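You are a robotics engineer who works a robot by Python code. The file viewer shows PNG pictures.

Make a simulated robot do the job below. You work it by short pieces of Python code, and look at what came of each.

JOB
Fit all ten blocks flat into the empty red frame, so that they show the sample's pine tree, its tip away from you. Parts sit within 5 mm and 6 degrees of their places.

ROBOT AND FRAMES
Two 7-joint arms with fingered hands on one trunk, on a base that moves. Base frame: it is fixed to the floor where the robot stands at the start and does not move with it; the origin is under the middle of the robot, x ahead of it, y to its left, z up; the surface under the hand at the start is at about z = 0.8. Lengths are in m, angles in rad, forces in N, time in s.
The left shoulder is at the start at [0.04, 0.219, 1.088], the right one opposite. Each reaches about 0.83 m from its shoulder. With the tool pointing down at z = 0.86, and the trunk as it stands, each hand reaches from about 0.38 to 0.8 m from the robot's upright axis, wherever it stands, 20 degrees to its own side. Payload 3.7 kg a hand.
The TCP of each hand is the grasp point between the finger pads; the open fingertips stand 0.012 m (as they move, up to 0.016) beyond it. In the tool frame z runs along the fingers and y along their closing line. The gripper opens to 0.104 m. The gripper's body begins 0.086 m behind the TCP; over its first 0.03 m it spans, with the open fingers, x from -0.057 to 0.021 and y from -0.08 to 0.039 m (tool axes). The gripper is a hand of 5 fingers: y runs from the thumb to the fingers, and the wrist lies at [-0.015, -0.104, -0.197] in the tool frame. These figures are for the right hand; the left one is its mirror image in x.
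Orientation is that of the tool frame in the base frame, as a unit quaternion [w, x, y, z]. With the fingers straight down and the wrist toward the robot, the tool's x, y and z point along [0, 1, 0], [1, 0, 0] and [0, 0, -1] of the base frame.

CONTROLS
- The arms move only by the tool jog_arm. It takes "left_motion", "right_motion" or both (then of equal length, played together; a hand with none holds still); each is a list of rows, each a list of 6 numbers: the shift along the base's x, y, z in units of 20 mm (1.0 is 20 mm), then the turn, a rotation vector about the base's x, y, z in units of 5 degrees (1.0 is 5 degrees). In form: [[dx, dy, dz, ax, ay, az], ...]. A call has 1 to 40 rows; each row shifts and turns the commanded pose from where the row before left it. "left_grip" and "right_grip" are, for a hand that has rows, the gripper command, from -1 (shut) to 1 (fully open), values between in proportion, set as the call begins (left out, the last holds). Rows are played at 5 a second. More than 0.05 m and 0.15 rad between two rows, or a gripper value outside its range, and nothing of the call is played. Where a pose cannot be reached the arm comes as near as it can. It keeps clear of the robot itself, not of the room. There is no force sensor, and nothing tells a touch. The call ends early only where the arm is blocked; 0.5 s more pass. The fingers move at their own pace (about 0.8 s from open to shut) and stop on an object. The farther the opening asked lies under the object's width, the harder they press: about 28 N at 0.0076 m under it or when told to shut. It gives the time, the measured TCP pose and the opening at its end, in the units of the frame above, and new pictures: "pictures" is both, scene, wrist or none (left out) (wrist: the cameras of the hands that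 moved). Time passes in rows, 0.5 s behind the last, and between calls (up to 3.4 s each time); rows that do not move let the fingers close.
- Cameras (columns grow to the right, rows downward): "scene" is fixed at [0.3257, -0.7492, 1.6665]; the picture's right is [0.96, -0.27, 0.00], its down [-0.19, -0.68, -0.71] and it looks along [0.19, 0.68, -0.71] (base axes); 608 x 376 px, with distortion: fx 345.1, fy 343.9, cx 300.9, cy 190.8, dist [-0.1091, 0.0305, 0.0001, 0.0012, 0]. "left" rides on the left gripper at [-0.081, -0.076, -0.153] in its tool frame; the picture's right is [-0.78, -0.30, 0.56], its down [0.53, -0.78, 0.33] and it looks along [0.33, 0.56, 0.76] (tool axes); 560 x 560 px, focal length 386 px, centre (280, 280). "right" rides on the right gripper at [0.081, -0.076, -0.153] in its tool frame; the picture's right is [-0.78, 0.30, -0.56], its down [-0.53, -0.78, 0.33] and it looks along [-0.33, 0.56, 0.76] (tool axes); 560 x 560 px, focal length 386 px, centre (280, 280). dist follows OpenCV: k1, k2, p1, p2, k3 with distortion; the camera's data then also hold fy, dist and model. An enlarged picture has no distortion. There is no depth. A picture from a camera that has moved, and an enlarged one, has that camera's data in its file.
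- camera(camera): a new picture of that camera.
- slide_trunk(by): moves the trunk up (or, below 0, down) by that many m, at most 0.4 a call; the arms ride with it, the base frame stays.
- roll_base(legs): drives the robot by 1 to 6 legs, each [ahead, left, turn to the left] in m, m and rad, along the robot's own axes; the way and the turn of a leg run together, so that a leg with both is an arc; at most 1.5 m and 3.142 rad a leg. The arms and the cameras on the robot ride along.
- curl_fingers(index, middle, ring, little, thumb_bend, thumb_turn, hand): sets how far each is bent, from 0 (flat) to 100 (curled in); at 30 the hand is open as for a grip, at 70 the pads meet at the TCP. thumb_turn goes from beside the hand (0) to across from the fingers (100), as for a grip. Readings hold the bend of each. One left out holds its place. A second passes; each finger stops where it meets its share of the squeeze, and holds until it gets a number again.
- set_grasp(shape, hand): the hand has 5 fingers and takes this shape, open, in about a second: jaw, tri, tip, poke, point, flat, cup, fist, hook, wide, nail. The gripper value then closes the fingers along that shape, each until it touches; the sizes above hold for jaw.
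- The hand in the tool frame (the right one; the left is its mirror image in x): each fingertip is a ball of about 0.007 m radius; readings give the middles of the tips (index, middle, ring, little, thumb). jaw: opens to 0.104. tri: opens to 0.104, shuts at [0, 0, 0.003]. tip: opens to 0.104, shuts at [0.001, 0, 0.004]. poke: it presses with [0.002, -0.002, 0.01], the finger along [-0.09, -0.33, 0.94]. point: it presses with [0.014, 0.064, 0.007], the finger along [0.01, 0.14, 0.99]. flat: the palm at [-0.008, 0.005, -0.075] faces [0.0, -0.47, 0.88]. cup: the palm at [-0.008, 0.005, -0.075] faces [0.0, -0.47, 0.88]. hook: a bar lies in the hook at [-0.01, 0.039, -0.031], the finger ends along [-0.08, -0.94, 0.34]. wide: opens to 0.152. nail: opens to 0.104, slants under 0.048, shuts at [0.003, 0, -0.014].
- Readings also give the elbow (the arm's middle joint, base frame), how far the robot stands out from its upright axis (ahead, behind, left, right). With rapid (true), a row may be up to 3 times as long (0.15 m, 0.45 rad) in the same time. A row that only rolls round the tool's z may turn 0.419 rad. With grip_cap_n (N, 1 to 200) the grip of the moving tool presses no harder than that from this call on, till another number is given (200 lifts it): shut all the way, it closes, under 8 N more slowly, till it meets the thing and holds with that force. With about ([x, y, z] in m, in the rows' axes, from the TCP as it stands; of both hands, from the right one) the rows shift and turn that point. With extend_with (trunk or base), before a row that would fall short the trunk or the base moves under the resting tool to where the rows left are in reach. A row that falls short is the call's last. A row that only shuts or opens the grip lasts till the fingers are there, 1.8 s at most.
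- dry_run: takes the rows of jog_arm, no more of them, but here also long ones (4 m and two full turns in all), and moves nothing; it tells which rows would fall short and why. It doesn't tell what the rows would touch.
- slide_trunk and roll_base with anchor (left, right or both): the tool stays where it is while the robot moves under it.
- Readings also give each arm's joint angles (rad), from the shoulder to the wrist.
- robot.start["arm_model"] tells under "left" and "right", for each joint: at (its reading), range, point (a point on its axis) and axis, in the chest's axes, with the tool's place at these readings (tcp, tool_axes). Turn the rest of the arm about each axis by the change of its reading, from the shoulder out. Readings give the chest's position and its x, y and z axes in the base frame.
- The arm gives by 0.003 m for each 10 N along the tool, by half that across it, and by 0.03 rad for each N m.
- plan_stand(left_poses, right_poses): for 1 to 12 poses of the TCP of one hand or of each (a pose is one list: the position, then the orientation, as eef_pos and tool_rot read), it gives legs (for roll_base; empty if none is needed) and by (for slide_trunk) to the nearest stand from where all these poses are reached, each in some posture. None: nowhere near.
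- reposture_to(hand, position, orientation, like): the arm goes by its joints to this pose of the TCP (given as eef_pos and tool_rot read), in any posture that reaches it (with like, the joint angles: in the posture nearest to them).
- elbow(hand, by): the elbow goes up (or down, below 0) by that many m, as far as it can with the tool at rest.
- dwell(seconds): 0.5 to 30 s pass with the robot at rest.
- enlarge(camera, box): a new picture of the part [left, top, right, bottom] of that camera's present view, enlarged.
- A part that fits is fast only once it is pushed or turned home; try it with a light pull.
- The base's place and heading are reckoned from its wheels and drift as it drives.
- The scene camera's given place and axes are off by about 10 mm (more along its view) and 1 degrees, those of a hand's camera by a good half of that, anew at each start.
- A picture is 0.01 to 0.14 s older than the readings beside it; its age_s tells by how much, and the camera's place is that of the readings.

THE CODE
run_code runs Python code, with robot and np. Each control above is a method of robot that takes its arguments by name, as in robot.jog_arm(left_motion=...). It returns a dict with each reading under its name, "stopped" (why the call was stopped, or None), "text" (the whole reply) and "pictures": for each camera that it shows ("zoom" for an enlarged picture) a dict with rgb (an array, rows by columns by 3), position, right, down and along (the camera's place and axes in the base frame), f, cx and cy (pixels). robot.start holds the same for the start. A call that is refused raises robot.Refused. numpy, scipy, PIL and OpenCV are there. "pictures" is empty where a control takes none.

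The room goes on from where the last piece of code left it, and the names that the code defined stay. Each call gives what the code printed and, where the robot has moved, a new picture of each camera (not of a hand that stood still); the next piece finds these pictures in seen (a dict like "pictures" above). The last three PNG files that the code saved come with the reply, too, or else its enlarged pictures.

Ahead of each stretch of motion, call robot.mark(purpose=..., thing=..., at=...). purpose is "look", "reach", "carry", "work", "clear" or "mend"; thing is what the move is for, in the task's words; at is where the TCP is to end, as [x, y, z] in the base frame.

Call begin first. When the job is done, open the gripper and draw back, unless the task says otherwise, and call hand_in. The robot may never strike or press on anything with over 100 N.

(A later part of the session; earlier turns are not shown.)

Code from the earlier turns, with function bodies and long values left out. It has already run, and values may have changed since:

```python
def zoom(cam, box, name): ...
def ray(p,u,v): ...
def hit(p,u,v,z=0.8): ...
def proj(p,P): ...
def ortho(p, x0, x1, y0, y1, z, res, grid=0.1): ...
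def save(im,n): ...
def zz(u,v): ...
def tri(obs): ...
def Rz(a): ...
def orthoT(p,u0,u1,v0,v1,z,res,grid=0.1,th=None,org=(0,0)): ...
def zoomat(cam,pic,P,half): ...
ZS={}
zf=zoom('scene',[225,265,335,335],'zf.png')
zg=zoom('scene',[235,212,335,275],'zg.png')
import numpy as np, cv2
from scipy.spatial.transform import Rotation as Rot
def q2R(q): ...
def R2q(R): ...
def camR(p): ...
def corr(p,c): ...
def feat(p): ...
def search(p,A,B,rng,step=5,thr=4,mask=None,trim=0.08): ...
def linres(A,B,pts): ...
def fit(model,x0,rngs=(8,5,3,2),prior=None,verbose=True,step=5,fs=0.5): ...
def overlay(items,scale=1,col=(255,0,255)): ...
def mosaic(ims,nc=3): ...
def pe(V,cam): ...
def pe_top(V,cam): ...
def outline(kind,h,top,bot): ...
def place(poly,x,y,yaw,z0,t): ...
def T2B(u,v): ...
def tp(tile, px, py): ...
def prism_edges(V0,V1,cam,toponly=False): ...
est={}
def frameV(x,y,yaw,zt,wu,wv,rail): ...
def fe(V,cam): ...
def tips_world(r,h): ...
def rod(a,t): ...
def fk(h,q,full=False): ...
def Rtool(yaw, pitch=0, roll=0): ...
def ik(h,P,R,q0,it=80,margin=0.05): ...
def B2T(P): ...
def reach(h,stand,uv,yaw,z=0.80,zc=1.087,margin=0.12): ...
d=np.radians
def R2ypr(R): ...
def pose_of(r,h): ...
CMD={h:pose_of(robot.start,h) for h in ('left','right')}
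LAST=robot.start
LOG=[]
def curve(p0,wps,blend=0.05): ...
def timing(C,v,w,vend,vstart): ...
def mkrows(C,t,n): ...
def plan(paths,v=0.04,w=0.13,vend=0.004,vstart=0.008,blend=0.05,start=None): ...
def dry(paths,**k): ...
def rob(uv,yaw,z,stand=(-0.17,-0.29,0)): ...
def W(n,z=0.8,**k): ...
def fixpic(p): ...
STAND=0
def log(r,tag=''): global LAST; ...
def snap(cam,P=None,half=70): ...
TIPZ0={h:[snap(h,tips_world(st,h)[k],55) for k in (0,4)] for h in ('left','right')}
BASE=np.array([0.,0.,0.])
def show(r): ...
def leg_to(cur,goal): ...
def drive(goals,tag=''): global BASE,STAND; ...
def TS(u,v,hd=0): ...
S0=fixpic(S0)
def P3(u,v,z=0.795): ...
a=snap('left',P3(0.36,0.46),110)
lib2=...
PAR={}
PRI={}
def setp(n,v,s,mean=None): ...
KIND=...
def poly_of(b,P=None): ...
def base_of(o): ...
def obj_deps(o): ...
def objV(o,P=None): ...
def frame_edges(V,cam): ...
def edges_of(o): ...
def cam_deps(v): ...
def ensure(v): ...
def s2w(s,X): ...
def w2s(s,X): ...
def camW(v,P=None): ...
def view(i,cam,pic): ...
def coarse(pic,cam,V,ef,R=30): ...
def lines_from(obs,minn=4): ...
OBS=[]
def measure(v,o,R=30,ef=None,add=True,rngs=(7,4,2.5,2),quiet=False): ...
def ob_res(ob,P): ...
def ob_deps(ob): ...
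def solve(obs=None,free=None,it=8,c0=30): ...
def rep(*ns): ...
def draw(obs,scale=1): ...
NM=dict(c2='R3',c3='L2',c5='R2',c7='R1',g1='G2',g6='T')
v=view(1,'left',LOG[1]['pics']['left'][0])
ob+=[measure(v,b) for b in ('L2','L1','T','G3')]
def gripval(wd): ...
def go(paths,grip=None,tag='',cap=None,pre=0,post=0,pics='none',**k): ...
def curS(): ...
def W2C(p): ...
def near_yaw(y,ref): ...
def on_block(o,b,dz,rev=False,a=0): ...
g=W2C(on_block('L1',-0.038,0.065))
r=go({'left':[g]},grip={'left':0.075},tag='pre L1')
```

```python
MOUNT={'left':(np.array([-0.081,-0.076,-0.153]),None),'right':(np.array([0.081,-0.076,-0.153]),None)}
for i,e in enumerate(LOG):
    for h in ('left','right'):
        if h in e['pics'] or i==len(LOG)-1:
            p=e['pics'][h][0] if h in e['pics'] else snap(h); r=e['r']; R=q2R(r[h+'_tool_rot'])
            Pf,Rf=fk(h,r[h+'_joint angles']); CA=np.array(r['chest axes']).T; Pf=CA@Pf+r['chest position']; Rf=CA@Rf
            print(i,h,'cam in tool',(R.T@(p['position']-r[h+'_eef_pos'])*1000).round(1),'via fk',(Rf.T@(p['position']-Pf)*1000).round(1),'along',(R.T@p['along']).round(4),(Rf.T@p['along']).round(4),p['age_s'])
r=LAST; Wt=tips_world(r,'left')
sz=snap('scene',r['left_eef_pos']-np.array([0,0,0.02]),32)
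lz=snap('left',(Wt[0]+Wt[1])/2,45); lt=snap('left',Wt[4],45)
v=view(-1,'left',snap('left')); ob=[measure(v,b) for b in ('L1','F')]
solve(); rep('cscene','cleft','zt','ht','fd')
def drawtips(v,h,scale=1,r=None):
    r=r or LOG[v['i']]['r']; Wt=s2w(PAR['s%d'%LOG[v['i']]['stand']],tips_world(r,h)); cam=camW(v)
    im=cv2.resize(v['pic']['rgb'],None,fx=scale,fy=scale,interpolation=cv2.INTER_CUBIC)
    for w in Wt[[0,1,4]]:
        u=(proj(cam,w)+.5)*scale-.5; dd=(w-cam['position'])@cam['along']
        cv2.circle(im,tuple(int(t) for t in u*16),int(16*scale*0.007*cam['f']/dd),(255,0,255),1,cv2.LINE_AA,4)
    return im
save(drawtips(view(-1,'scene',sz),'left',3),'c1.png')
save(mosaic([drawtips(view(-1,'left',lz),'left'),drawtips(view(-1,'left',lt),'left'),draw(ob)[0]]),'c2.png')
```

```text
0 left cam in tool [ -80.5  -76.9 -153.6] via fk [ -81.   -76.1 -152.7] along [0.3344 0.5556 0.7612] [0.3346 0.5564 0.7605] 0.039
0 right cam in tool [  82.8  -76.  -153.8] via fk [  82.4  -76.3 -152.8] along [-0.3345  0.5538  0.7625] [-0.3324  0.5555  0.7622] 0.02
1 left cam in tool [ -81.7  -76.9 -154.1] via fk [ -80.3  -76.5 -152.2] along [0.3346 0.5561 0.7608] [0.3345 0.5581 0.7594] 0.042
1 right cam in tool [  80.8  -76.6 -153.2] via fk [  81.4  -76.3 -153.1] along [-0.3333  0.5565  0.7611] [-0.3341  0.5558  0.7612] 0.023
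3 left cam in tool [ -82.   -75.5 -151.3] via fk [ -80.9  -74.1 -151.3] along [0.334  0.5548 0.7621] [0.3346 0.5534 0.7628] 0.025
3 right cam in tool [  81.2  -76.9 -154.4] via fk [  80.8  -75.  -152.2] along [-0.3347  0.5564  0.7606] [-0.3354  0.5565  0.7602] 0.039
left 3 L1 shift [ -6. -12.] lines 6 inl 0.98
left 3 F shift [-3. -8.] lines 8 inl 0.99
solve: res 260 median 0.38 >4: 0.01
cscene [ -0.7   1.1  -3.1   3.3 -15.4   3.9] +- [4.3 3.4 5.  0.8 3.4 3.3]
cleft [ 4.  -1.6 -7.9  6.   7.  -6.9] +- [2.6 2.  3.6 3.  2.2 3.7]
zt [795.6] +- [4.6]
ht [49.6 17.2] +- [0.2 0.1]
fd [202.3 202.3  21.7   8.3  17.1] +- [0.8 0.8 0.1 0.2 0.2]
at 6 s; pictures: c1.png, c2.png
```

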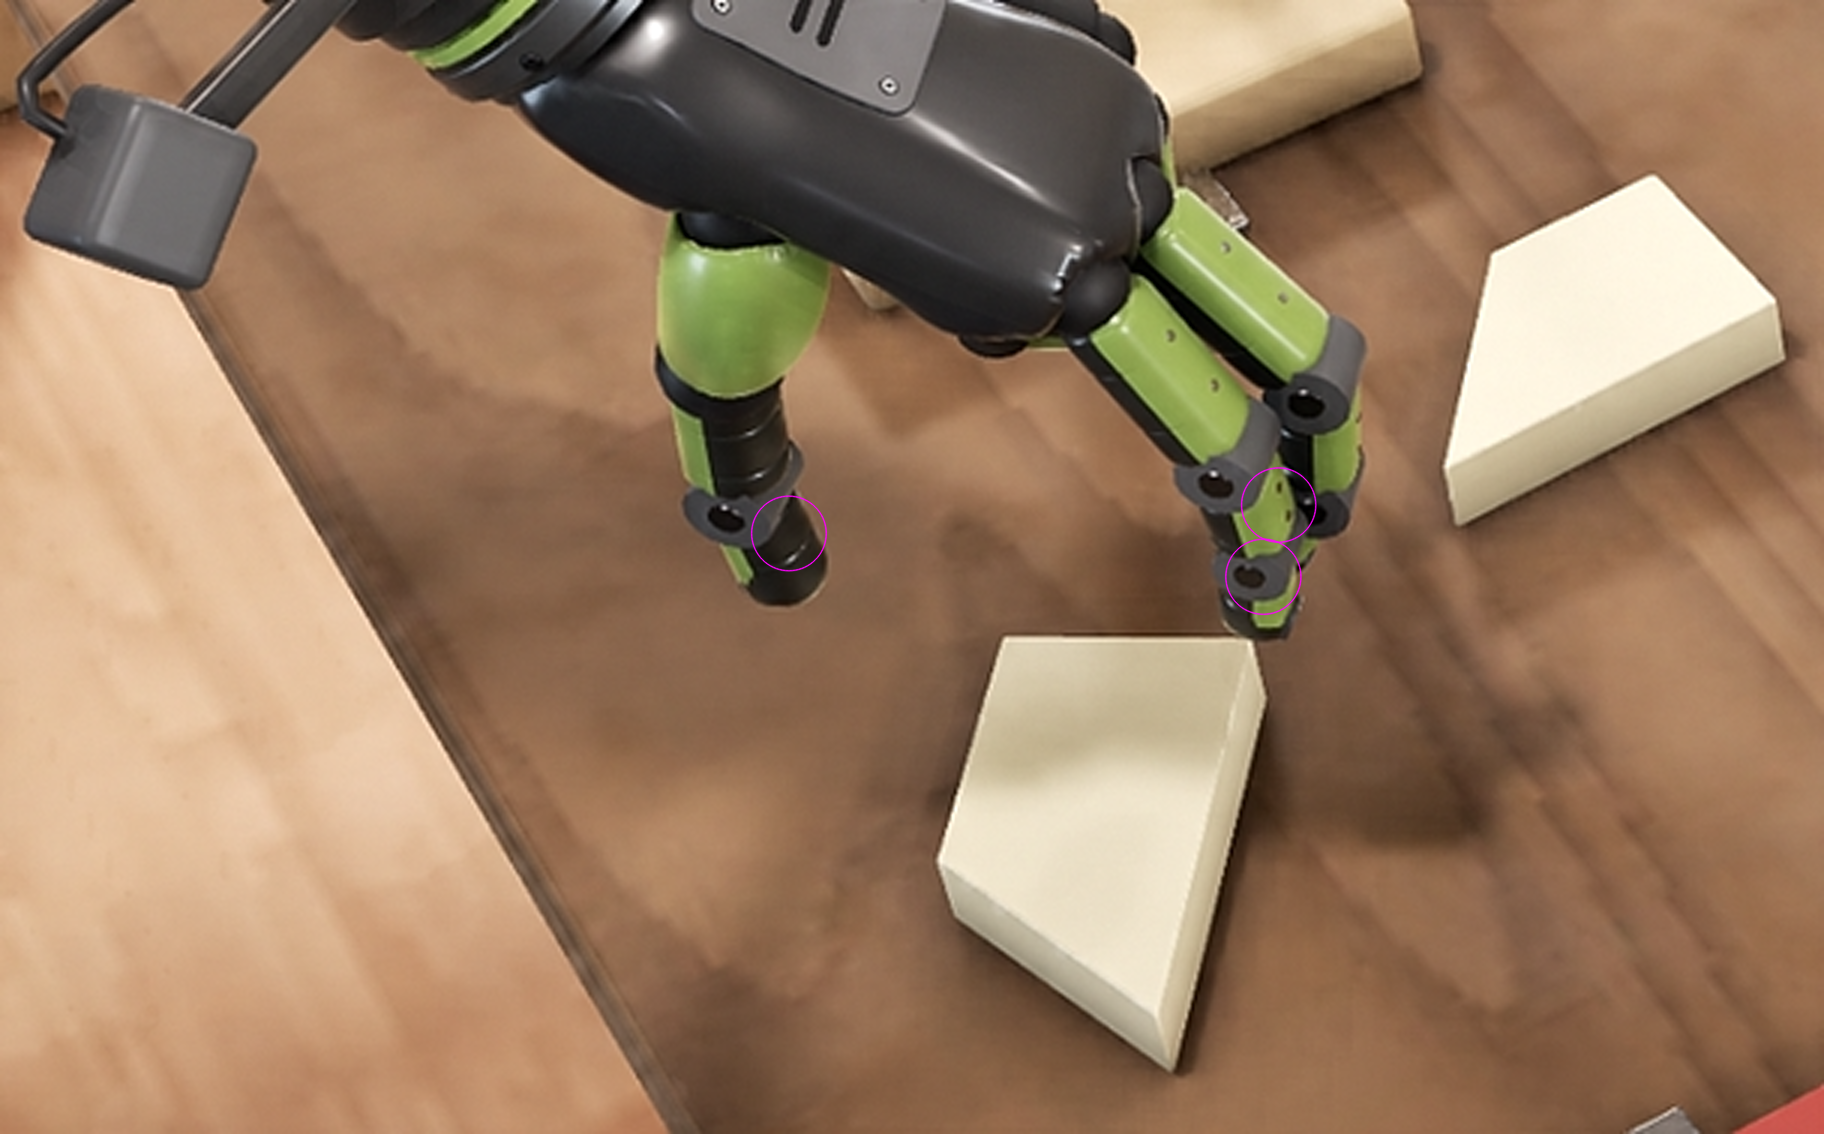

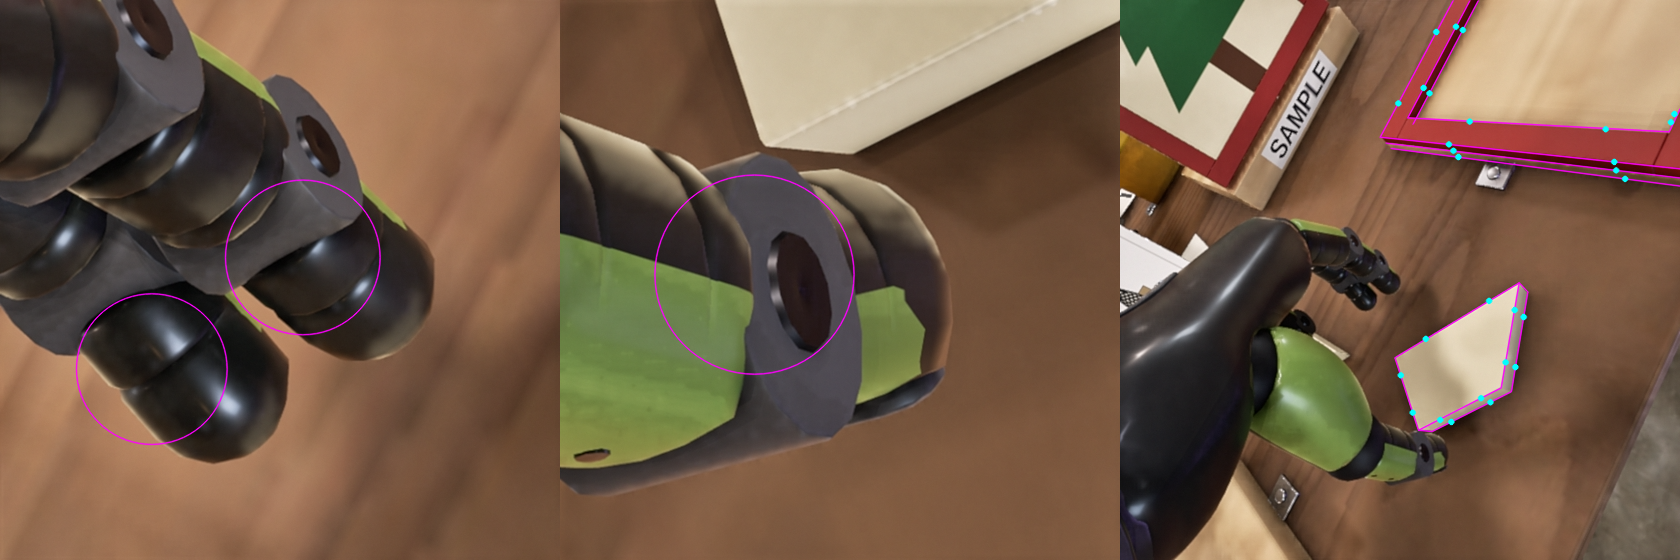

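```python
for i in (1,3): p=LOG[i]['pics']['right'][0]; print(p['position'],p['along'],p['right'],LOG[i]['r']['right_eef_pos'])
for h in ('left','right'):
    Rm=Rot.from_matrix([q2R(e['r'][h+'_tool_rot']).T@camR(e['pics'][h][0]) for e in LOG if h in e['pics']]).mean().as_matrix(); print(Rm.T.round(4))
ax=np.array([[-0.7758,0.2968,-0.5568],[-0.5345,-0.778,0.3305],[-0.3344,0.5556,0.7612]])
U,_,Vt=np.linalg.svd(ax.T); RM=U@Vt
Mx=np.diag([-1,1,1.])
MOUNT={'right':(np.array([0.0813,-0.0762,-0.153]),RM),'left':(np.array([-0.0813,-0.0762,-0.153]),Mx@RM@Mx)}
print(MOUNT['left'][1].T.round(4))
def toolcam(h,pic,c):
    q=dict(pic); q['position']=MOUNT[h][0]; q['right'],q['down'],q['along']=MOUNT[h][1].T
    # an enlarged picture keeps the camera's axes
    return corr(q,c)
def tip_hand(h,i,pic,k,uv,smm=0.7):
    X=np.array(LOG[i]['r'][h+'_fingertips'][k])
    def fn(P):
        c=toolcam(h,pic,P['c'+h]); dd=(X-c['position'])@c['along']
        return (proj(c,X)-uv)*dd/c['f']/(smm/1000)
    OBS.append(dict(fn=fn,deps=['c'+h],tip=1))
def tip_scene(h,i,pic,k,uv,smm=1.0):
    X=tips_world(LOG[i]['r'],h)[k]; s='s%d'%LOG[i]['stand']
    def fn(P):
        c=corr(pic,P['cscene']); Y=s2w(P[s],X); dd=(Y-c['position'])@c['along']
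        return (proj(c,Y)-uv)*dd/c['f']/(smm/1000)
    OBS.append(dict(fn=fn,deps=['cscene',s],tip=1))
tip_hand('left',3,lz,0,(363,290)); tip_hand('left',3,lz,1,(218,393)); tip_hand('left',3,lt,4,(285,285),1.5)
z0=TIPZ0['right'][0]
tip_hand('right',0,z0,0,(253,297)); tip_hand('right',0,z0,1,(365,380)); tip_hand('right',0,z0,2,(493,442))
tip_scene('left',3,sz,4,(789.5/3-.5,568.5/3-.5),1.3); tip_scene('left',3,sz,0,(1259.5/3-.5,603.5/3-.5),1.3)
solve(); rep('cscene','cleft','cright','zt','ht','fd','dC1','dC2','dG2','nleft3','nleft1')
print([ob['r'].round(1) for ob in OBS if ob.get('tip')])
ims=[drawtips(view(0,'scene',LOG[0]['pics']['scene'][1]),'left',1.5),drawtips(view(0,'scene',LOG[0]['pics']['scene'][2]),'right',1.5),drawtips(view(1,'scene',LOG[1]['pics']['scene'][3]),'left',1.5),drawtips(view(3,'scene',sz),'left',1.5)]
save(mosaic(ims,2),'c1.png')
save(mosaic([drawtips(view(-1,'left',lz),'left'),drawtips(view(-1,'left',lt),'left'),drawtips(view(0,'right',TIPZ0['right'][0]),'right'),drawtips(view(0,'right',TIPZ0['right'][1]),'right'),drawtips(view(0,'left',TIPZ0['left'][0]),'left'),drawtips(view(0,'left',TIPZ0['left'][1]),'left')]),'c2.png')
```

```text
[ 0.2742 -0.5146  1.2189] [ 0.6347 -0.1238 -0.7628] [ 0.5442 -0.6292  0.555 ] [0.3733, -0.5645, 1.0654]
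[ 0.2739 -0.5137  1.2181] [ 0.6363 -0.126  -0.7611] [ 0.5438 -0.6265  0.5584] [0.3737, -0.564, 1.0637]
[[-0.7763 -0.2958  0.5567]
 [ 0.5344 -0.7771  0.3323]
 [ 0.3343  0.5555  0.7614]]
[[-0.7758  0.2966 -0.5569]
 [-0.5352 -0.7768  0.3319]
 [-0.3342  0.5555  0.7614]]
[[-0.7758 -0.2966  0.5569]
 [ 0.5349 -0.7773  0.3311]
 [ 0.3347  0.5548  0.7617]]
solve: res 276 median 0.38 >4: 0.01
cscene [ -1.4  -4.2   0.5   3.3 -15.6   3.5] +- [1.8 1.1 1.5 0.8 1.5 1.3]
cleft [ -0.2  -4.2 -10.4   5.8   7.4  -7.4] +- [0.6 0.6 1.1 1.8 1.6 1.6]
cright [  1.9  -2.5   1.2  -2.4   5.7 -10.2] +- [0.7 0.6 1.5 2.1 2.1 1.9]
zt [802.5] +- [1.3]
ht [49.2 17. ] +- [0.1 0.1]
fd [201.  201.   21.6   8.2  17. ] +- [0.4 0.4 0.1 0.2 0.2]
dC1 [95.1 57.5] +- [0.3 0.2]
dC2 [78.8 39.5] +- [0.2 0.2]
dG2 [ 39.3 118.1] +- [0.3 0.3]
nleft3 [-0.5  0.6 -0.2 -0.2 -0.3  0.6] +- [0.5 0.5 0.5 1.1 1.1 1. ]
nleft1 [ 0.5 -0.2  0.1 -0.1  0.4 -0.8] +- [0.5 0.5 0.5 1.1 1.1 1. ]
[array([ 0.5, -0.9]), array([-0.2, -0. ]), array([-0.6, -0. ]), array([-0.4, -0.2]), array([ 0.2, -0.1]), array([-0.3,  0. ]), array([-0.3, -1. ]), array([0.6, 0.3])]
at 6 s; pictures: c1.png, c2.png
```

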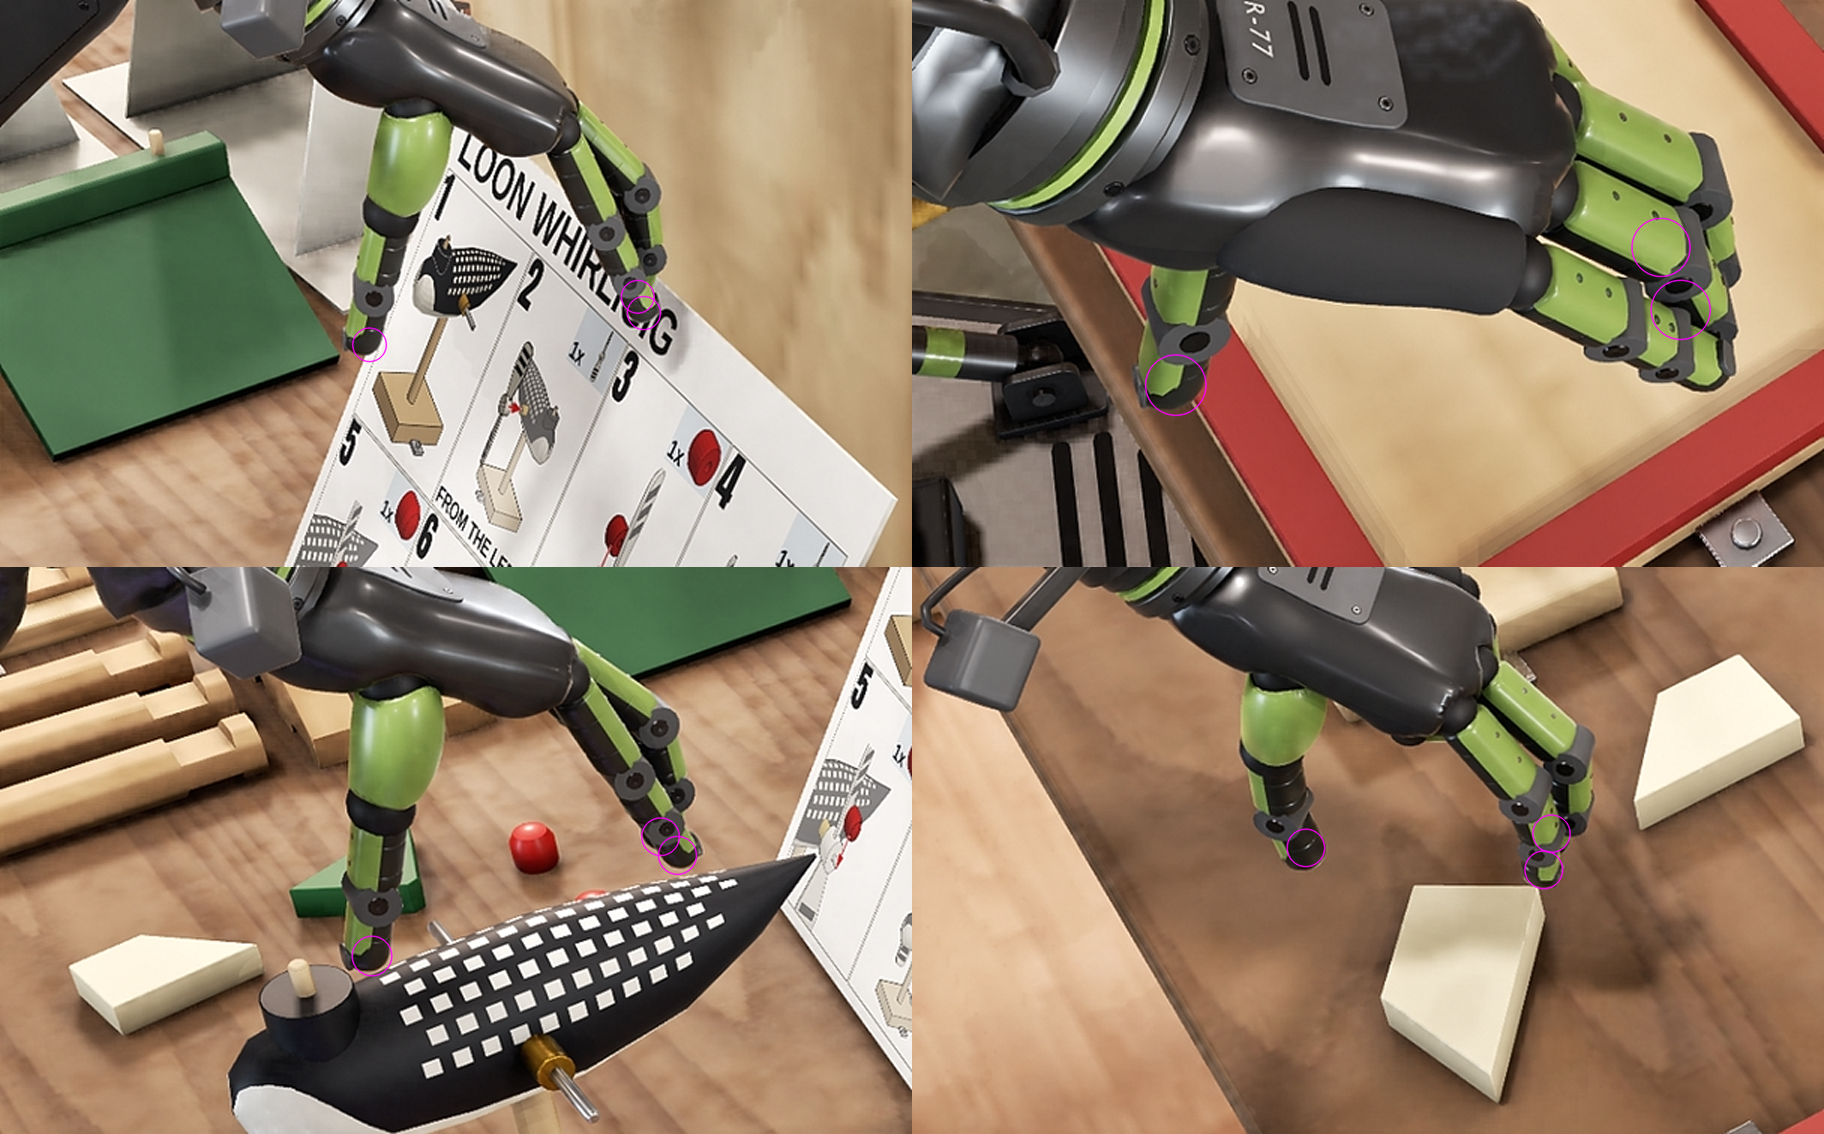

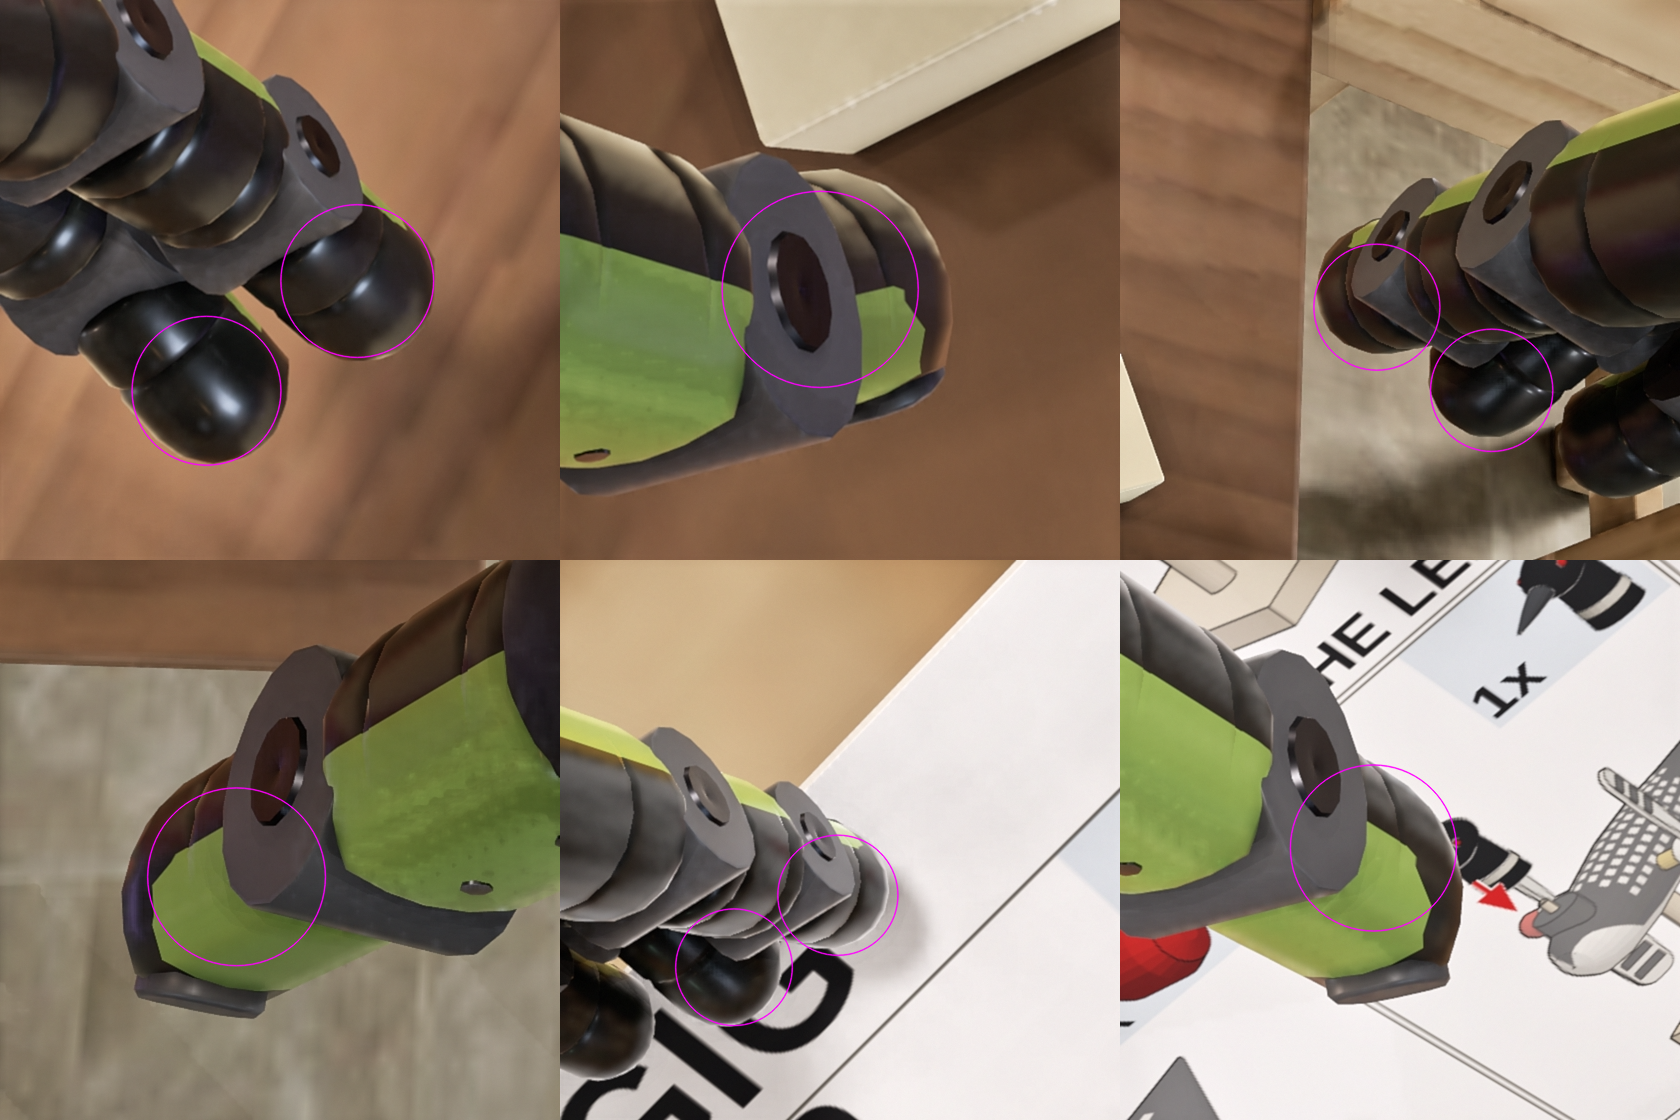

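```python
for n in list(PRI):
    if n.startswith('nleft') or n.startswith('nright'): PRI[n][1][3:]=0.0018
def ensure(v):
    i,cam=v['i'],v['cam']
    if cam!='scene':
        n='n%s%d'%(cam,i)
        if n not in PAR: setp(n,np.zeros(6),[.0006]*3+[.0018]*3)
        s='s%d'%LOG[i]['stand']
        if s not in PAR:
            prev=[k for k in range(LOG[i]['stand']) if 's%d'%k in PAR]
            setp(s,PAR['s%d'%prev[-1]] if prev else np.zeros(3),[.03,.03,.03])
solve(); rep('zt','ht')
g=W2C(on_block('L1',-0.037,-0.001)); print(g)
mid=g.copy(); mid[2]+=0.025
r=go({'left':[mid,g]},tag='down L1',v=0.025)
v=view(-1,'left',snap('left')); ob=[measure(v,b,R=12) for b in ('L1','F')]
sz=snap('scene',r['left_eef_pos'],32)
solve(); rep('cleft','zt','ht')
print(W2C(on_block('L1',-0.037,-0.001)))
save(drawtips(view(-1,'scene',sz),'left',2),'c1.png')
save(draw(ob,2)[0],'c2.png')
```

```text
solve: res 276 median 0.37 >4: 0.01
zt [802.4] +- [1.3]
ht [49.3 17.1] +- [0.1 0.1]
[ 0.23237423  0.05868282  0.81845811 -0.28701762  0.          0.        ]
down L1 5 rows
t 7.7 stopped None base [-0.0598, -0.3357, 0.347] chest z 1.0877
  left [0.2306 0.0596 0.8198] [-16.7   0.3  -0. ] err mm [-1.8  0.9  1.3] deg [-0.23  0.25 -0.04] w 0.0767 elbow [-0.1435, 0.1978, 1.0403] q [0.84, 1.38, -1.03, 2.14, 1.28, -0.85, 0.13]
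  right [ 0.3738 -0.5641  1.0637] [20.  -0.1 -0.1] err mm [ 0.3  0.8 -1.5] deg [-0.06 -0.09 -0.07] w 0.1035 elbow [0.1766, -0.8177, 1.0799] q [0.23, 1.5, 0.57, 2.25, 1.61, -1.73, 0.65]
left 4 L1 shift [3. 1.] lines 6 inl 0.98
left 4 F shift [2. 0.] lines 8 inl 0.99
solve: res 304 median 0.41 >4: 0.01
cleft [-0.7 -4.3 -9.8  5.4  8.9 -8.3] +- [0.5 0.6 1.  1.7 1.6 1.7]
zt [802.1] +- [1.2]
ht [49.3 17.1] +- [0.1 0.1]
[ 0.23207647  0.05861118  0.81813464 -0.28768726  0.          0.        ]
at 8 s; pictures: scene, left, c1.png, c2.png
```

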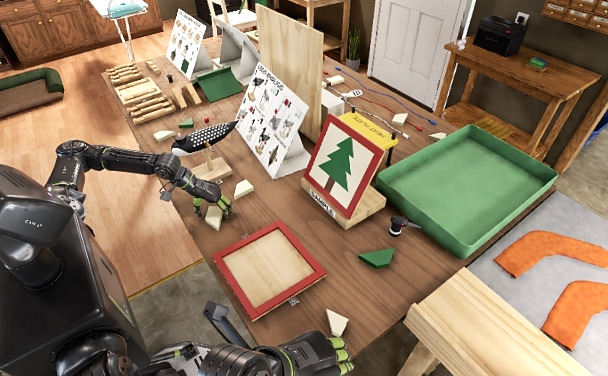

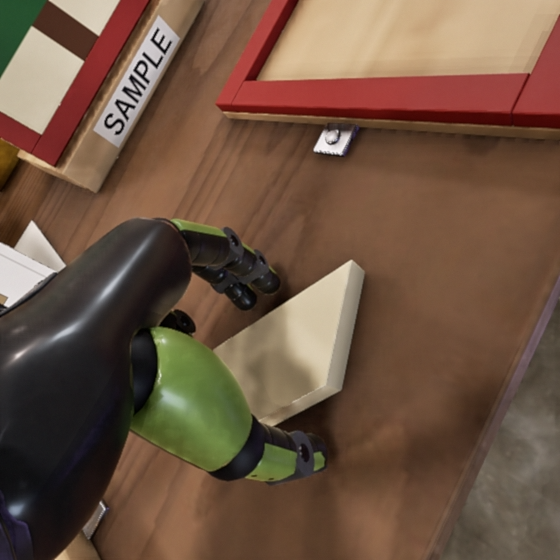

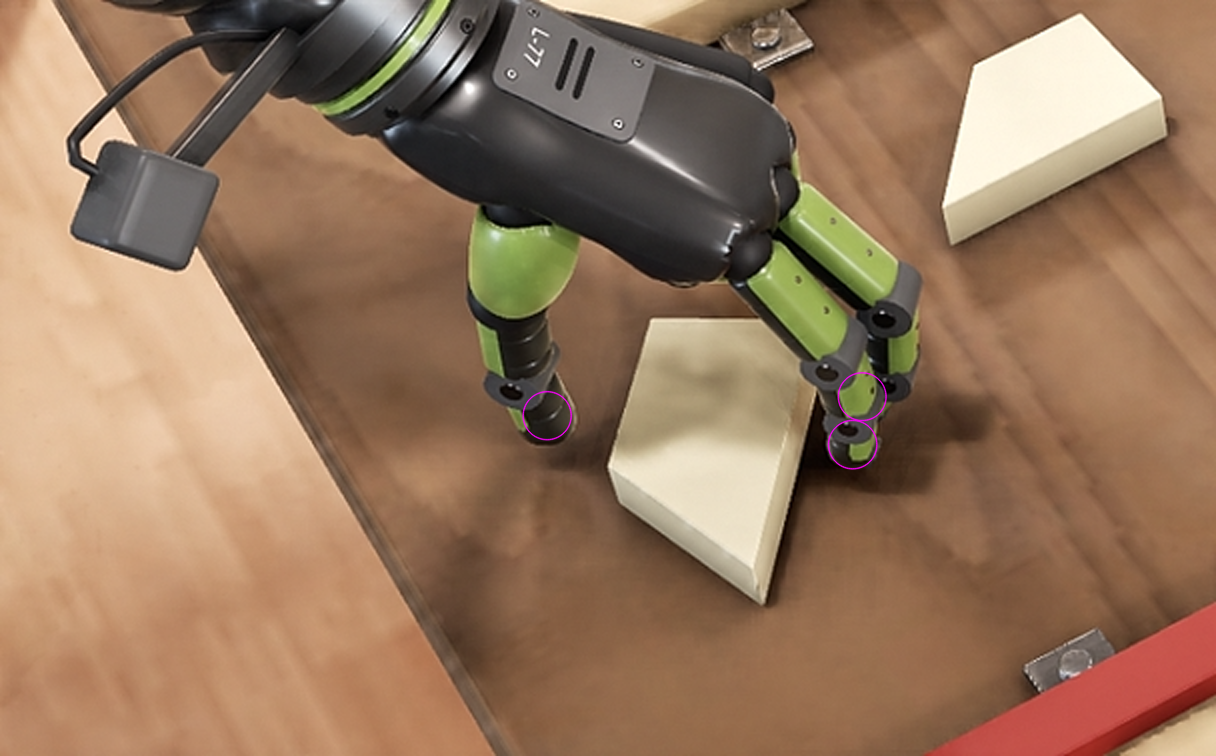

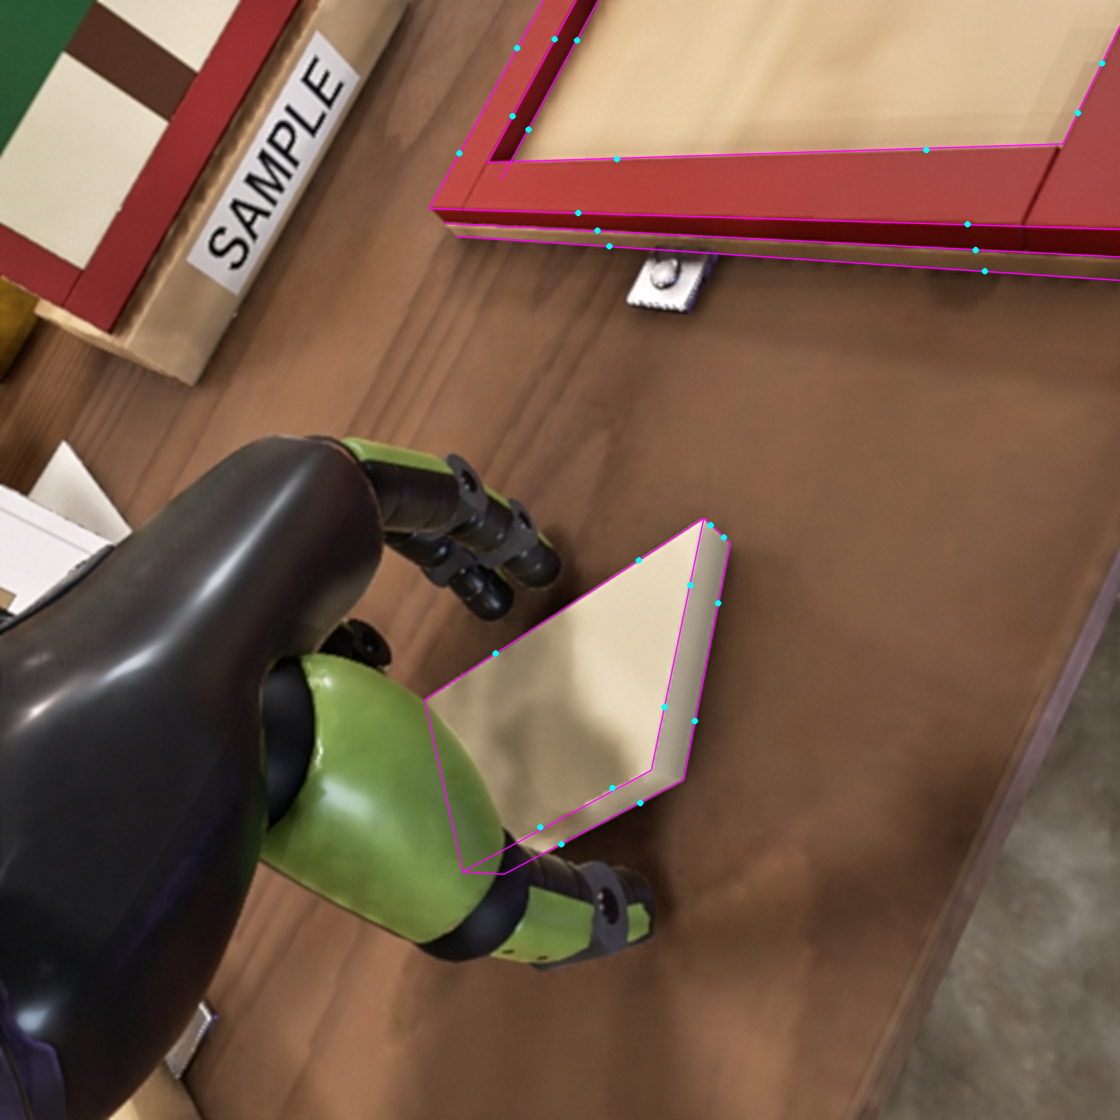

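```python
def tool_est(h,i=-1):
    e=LOG[i]; r=e['r']; P=[np.array(r[h+'_eef_pos'])]; Rs=[q2R(r[h+'_tool_rot'])]
    if h in e['pics']:
        p=e['pics'][h][0]; U,_,Vt=np.linalg.svd(camR(p)); R=U@Vt@MOUNT[h][1].T
        Rs.append(R); Rm=Rot.from_matrix(Rs).mean().as_matrix(); P.append(p['position']-Rm@MOUNT[h][0])
    R=Rot.from_matrix(Rs).mean().as_matrix(); p=np.r_[np.mean(P,0),R2ypr(R)]; p[3]=near_yaw(p[3],e['cmd'][h][3]); return p
def trim(h,gain=0.6):
    e=tool_est(h)-CMD[h]; CMD[h]=CMD[h]+gain*e; print('trim',h,(e[:3]*1000).round(1),np.degrees(e[3:]).round(2))
print(tool_est('left',3)-LOG[3]['cmd']['left'])
trim('left',0.9)
g=W2C(on_block('L1',-0.037,-0.001))
r=go({'left':[g]},grip={'left':0},cap=10,post=4,tag='close L1')
print(r['left_fingertips'],r['left_bend'])
sz=snap('scene',r['left_eef_pos'],32); lz=snap('left',r['left_eef_pos'],130)
v=view(-1,'left',snap('left'))
ob=[measure(v,'F',R=12)]; solve(it=5,c0=5)
o2=[measure(v,'L1',R=12,add=False),measure(view(-1,'scene',sz),'L1',R=6,add=False)]
save(mosaic([drawtips(view(-1,'scene',sz),'left',2),draw(o2,2)[1]],1),'c1.png')
save(mosaic([draw(o2,1)[0],drawtips(view(-1,'left',lz),'left')]),'c2.png')
```

```text
[-3.29414722e-05  8.47793533e-04  1.70686618e-03  3.40302338e-04
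  4.33992769e-03  8.57152244e-04]
trim left [-1.9  0.1  0.7] [-0.19  0.27  0.01]
close L1 1 rows
t 9.2 stopped None base [-0.0598, -0.3357, 0.347] chest z 1.0877
  left [0.2329 0.0602 0.8178] [-16.5  -0.3   0. ] err mm [ 0.8  1.6 -0.3] deg [-0.03 -0.25  0.05] w 0.0466 elbow [-0.141, 0.1965, 1.0429] q [0.85, 1.37, -1.03, 2.14, 1.28, -0.86, 0.13]
  right [ 0.3738 -0.5641  1.0636] [20.  -0.1 -0.1] err mm [ 0.3  0.8 -1.6] deg [-0.06 -0.09 -0.07] w 0.1035 elbow [0.1766, -0.8177, 1.0799] q [0.23, 1.5, 0.57, 2.25, 1.61, -1.73, 0.65]
[[-0.009, 0.0256, 0.0034], [0.0088, 0.0262, 0.0044], [0.0246, -0.007, -0.0556], [0.0364, -0.0077, -0.0626], [-0.0002, -0.0353, 0.0037]] [56.0, 55.0, 95.0, 96.0, 48.0, 100.0]
left 5 F shift [ 0. -1.] lines 8 inl 0.98
solve: res 320 median 0.41 >4: 0.01
left 5 L1 shift [5. 8.] lines 4 inl 0.87
scene 5 L1 shift [-6.  1.] lines 8 inl 0.93
at 9 s; pictures: scene, left, c1.png, c2.png
```

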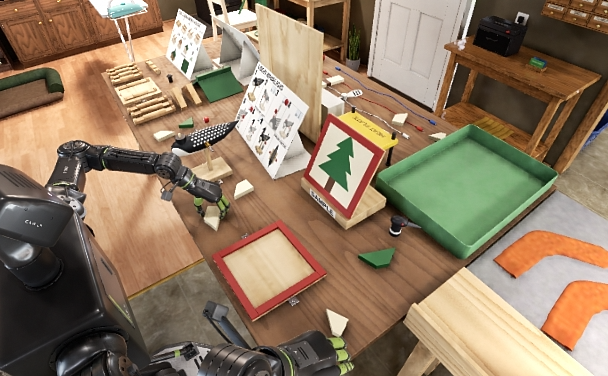

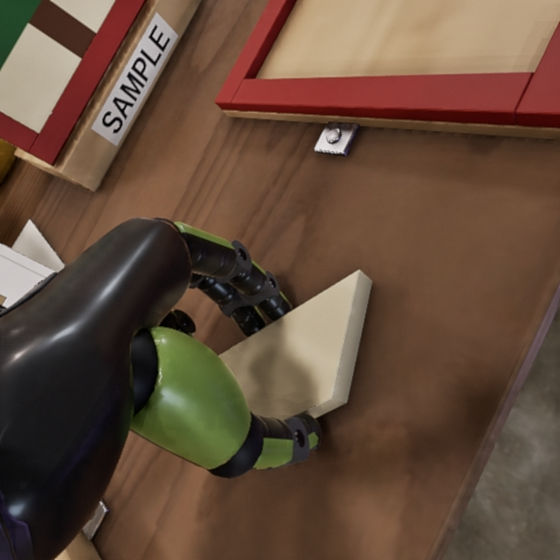

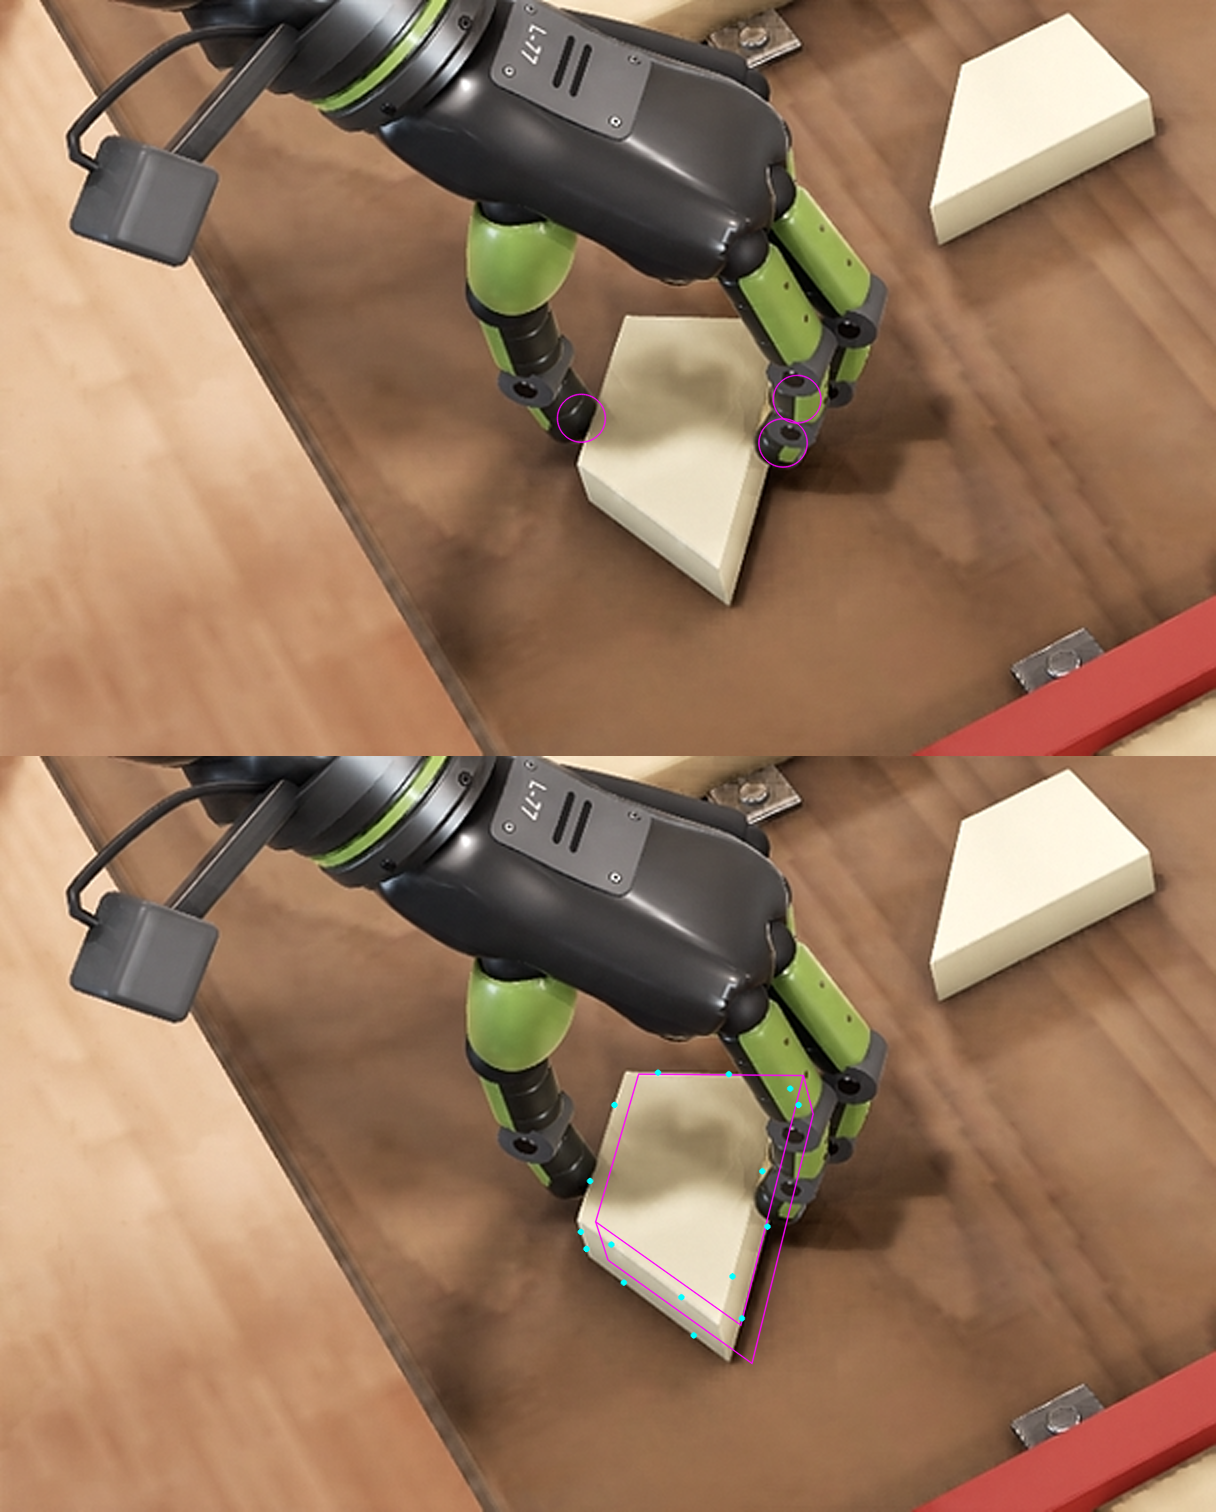

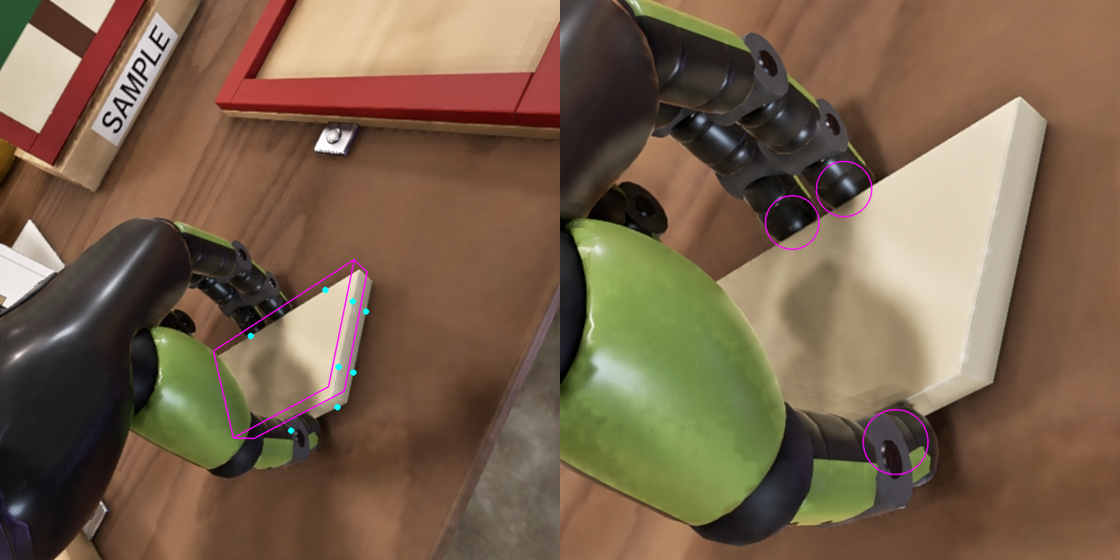

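```python
def M_of6(x):
    M=np.eye(4); M[:3,:3]=Rz(x[2])@Rot.from_rotvec([x[4],x[5],0]).as_matrix(); M[:3,3]=[x[0],x[1],x[3]]; return M
def six_of(M):
    R=M[:3,:3]; yaw=np.arctan2(R[1,0]-R[0,1],R[0,0]+R[1,1]); rv=Rot.from_matrix(Rz(-yaw)@R).as_rotvec()
    return np.array([M[0,3],M[1,3],yaw,M[2,3],rv[0],rv[1]])
def objM(o):
    x=PAR['o'+o]
    if len(x)==6: return M_of6(x)
    return M_of6([x[0],x[1],x[2],PAR['zt'][0]+(PAR['fd'][3] if '@f' in o else 0),0,0])
def M_pose(p): M=np.eye(4); M[:3,:3]=Rtool(*p[3:]); M[:3,3]=p[:3]; return M
def pose_M(M,ref): p=np.r_[M[:3,3],R2ypr(M[:3,:3])]; p[3]=near_yaw(p[3],ref); return p
def Ms(s): M=np.eye(4); M[:3,:3]=Rz(s[2]); M[:2,3]=s[:2]; return M
def toolW(h,i=-1):
    """tool pose in the world, as the fitted camera has it"""
    i=i%len(LOG); v=view(i,h,LOG[i]['pics'][h][0]); c=camW(v); t=toolcam(h,v['pic'],PAR['c'+h])
    A=np.eye(4); A[:3,:3]=camR(c); A[:3,3]=c['position']; B=np.eye(4); B[:3,:3]=camR(t); B[:3,3]=t['position']
    return A@np.linalg.inv(B)
def handmask(pic):
    im=pic['rgb'].astype(int); R,G,B=im[...,0],im[...,1],im[...,2]
    lime=(G>R+8)&(R>B+25)&(G>B+45)
    dark=(im.max(-1)<95)&(im.max(-1)-im.min(-1)<22)
    m=cv2.morphologyEx((lime|dark).astype(np.uint8),cv2.MORPH_OPEN,np.ones((3,3),np.uint8))
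    m=cv2.morphologyEx(m,cv2.MORPH_CLOSE,np.ones((7,7),np.uint8))
    pic['mask']=cv2.dilate(m,np.ones((9,9),np.uint8))>0; return pic
HELD={}
def held(h,b,M0,scene=True,R=14,half=None,sig=(.01,.01,.15,.004,.03,.03)):
    """measure the held block b from the hand camera (and the scene camera)"""
    i=len(LOG)-1; o='%s@h%d'%(b,i); setp('o'+o,six_of(M0),sig)
    c=w2s(curS(),objV(o).mean(0)); base=snap(h)
    uv=proj(base,w2s(curS(),objV(o))); half=half or int(min(270,max(np.ptp(uv,axis=0))/2+35))
    obs=[measure(view(i,h,handmask(snap(h,c,half))),o,R=int(R*280/half),rngs=(10,6,3,2.5))]
    solve(obs,free=lambda n:n=='o'+o,it=5)
    if scene:
        obs.append(measure(view(i,'scene',handmask(snap('scene',objV(o).mean(0),32))),o,R=5))
    solve(obs,free=lambda n:n=='o'+o,it=5)
    HELD[h]=(b,np.linalg.inv(toolW(h))@objM(o),o)
    G=np.linalg.inv(M_pose(np.zeros(6)))@M_pose(np.zeros(6))
    x=six_of(M_pose(np.zeros(6))@HELD[h][1]); print('in hand',b,'a,b,z mm',(x[[0,1,3]]*1000).round(1),'yaw,rx,ry',np.degrees(x[[2,4,5]]).round(2),'sd',(solve.sd['o'+o]*1000).round(1))
    return obs
def slot(b,da=0,db=0,dz=0,dyaw=0):
    """world pose of block b in its place (centred layout), shifted by da, db (frame axes), dz over the floor"""
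    hh=PAR['ht'][0]; Wd=PAR['dC2'].sum()+PAR['dG2'].sum()/2
    row={'1':1,'T':1,'2':2,'3':3,'S':4}[b[-1]]; a=(2.5-row)*hh; bb={'L':Wd/2,'R':-Wd/2}.get(b[0],0)
    F=PAR['oF']; xy=Rz(F[2])@[a+da,bb+db,0]+[F[0],F[1],0]
    return M_of6([xy[0],xy[1],F[2]+dyaw,PAR['zt'][0]+PAR['fd'][3]+dz,0,0])
def tcp_for(h,M,ref=None):
    ref=CMD[h][3] if ref is None else ref
    return pose_M(np.linalg.inv(Ms(curS()))@M@np.linalg.inv(HELD[h][1]),ref)
def inframe(o):
    b=base_of(o); D=np.linalg.inv(slot(b))@objM(o); x=six_of(D)
    c=np.r_[poly_of(b).mean(0),0,1]; e=D@c-c
    print('%s off centred place: da %.1f db %.1f dz %.1f mm, yaw %.2f, tilt %.2f %.2f'%(o,e[0]*1000,e[1]*1000,e[2]*1000,*np.degrees(x[[2,4,5]]))); return x
M0=objM('L1'); M0[:3,3]+=M0[:3,:3]@[-0.0045,0,0]
ob=held('left','L1',M0)
save(mosaic(draw(ob)),'c1.png')
print('play',PAR['fd'][:2]-[4*PAR['ht'][0],PAR['dC2'].sum()+PAR['dG2'].sum()/2])
g=tcp_for('left',slot('L1',0,0,0.022)); print(g)
robot.mark(purpose='carry',thing='cream block for the far left corner',at=[float(g[0]),float(g[1]),float(g[2]-0.018)])
up=CMD['left'].copy(); up[2]+=0.05; ab=g.copy(); ab[2]=up[2]+0.005
r=go({'left':[up,ab,g]},tag='carry L1',blend=0.03)
print(r['left_fingertips'])
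```

```text
left 5 L1@h5 shift [1. 4.] lines 6 inl 0.97
solve: res 12 median 0.30 >4: 0.00
scene 5 L1@h5 shift [0. 0.] lines 7 inl 0.99
solve: res 26 median 0.67 >4: 0.00
in hand L1 a,b,z mm [ -4.9  36.7 -16. ] yaw,rx,ry [-0.91  0.3  -0.24] sd [0.1 0.  1.2 0.1 1.8 2.1]
play [0.00413598 0.00408965]
[ 0.42047273 -0.09392876  0.8486025   0.36113742 -0.00427355 -0.00513779]
carry L1 12 rows
t 12.7 stopped None base [-0.0597, -0.3357, 0.347] chest z 1.0872
  left [ 0.4198 -0.0933  0.8511] [20.7 -0.6 -0.1] err mm [-0.7  0.6  2.5] deg [-0.01 -0.36  0.16] w 0.0416 elbow [0.1203, 0.0934, 0.9806] q [1.18, 0.44, -1.19, 1.77, 0.66, -1.58, 1.15]
  right [ 0.3753 -0.5652  1.0632] [20.  -0.2  0. ] err mm [ 1.8 -0.3 -2. ] deg [-0.06 -0.16  0.03] w 0.1035 elbow [0.1782, -0.818, 1.0802] q [0.23, 1.5, 0.57, 2.25, 1.61, -1.73, 0.65]
[[-0.0092, 0.0237, 0.0042], [0.009, 0.0254, 0.0034], [0.0246, -0.004, -0.0649], [0.0372, -0.0054, -0.0702], [0.0009, -0.035, 0.0037]]
at 13 s; pictures: scene, left, c1.png
```

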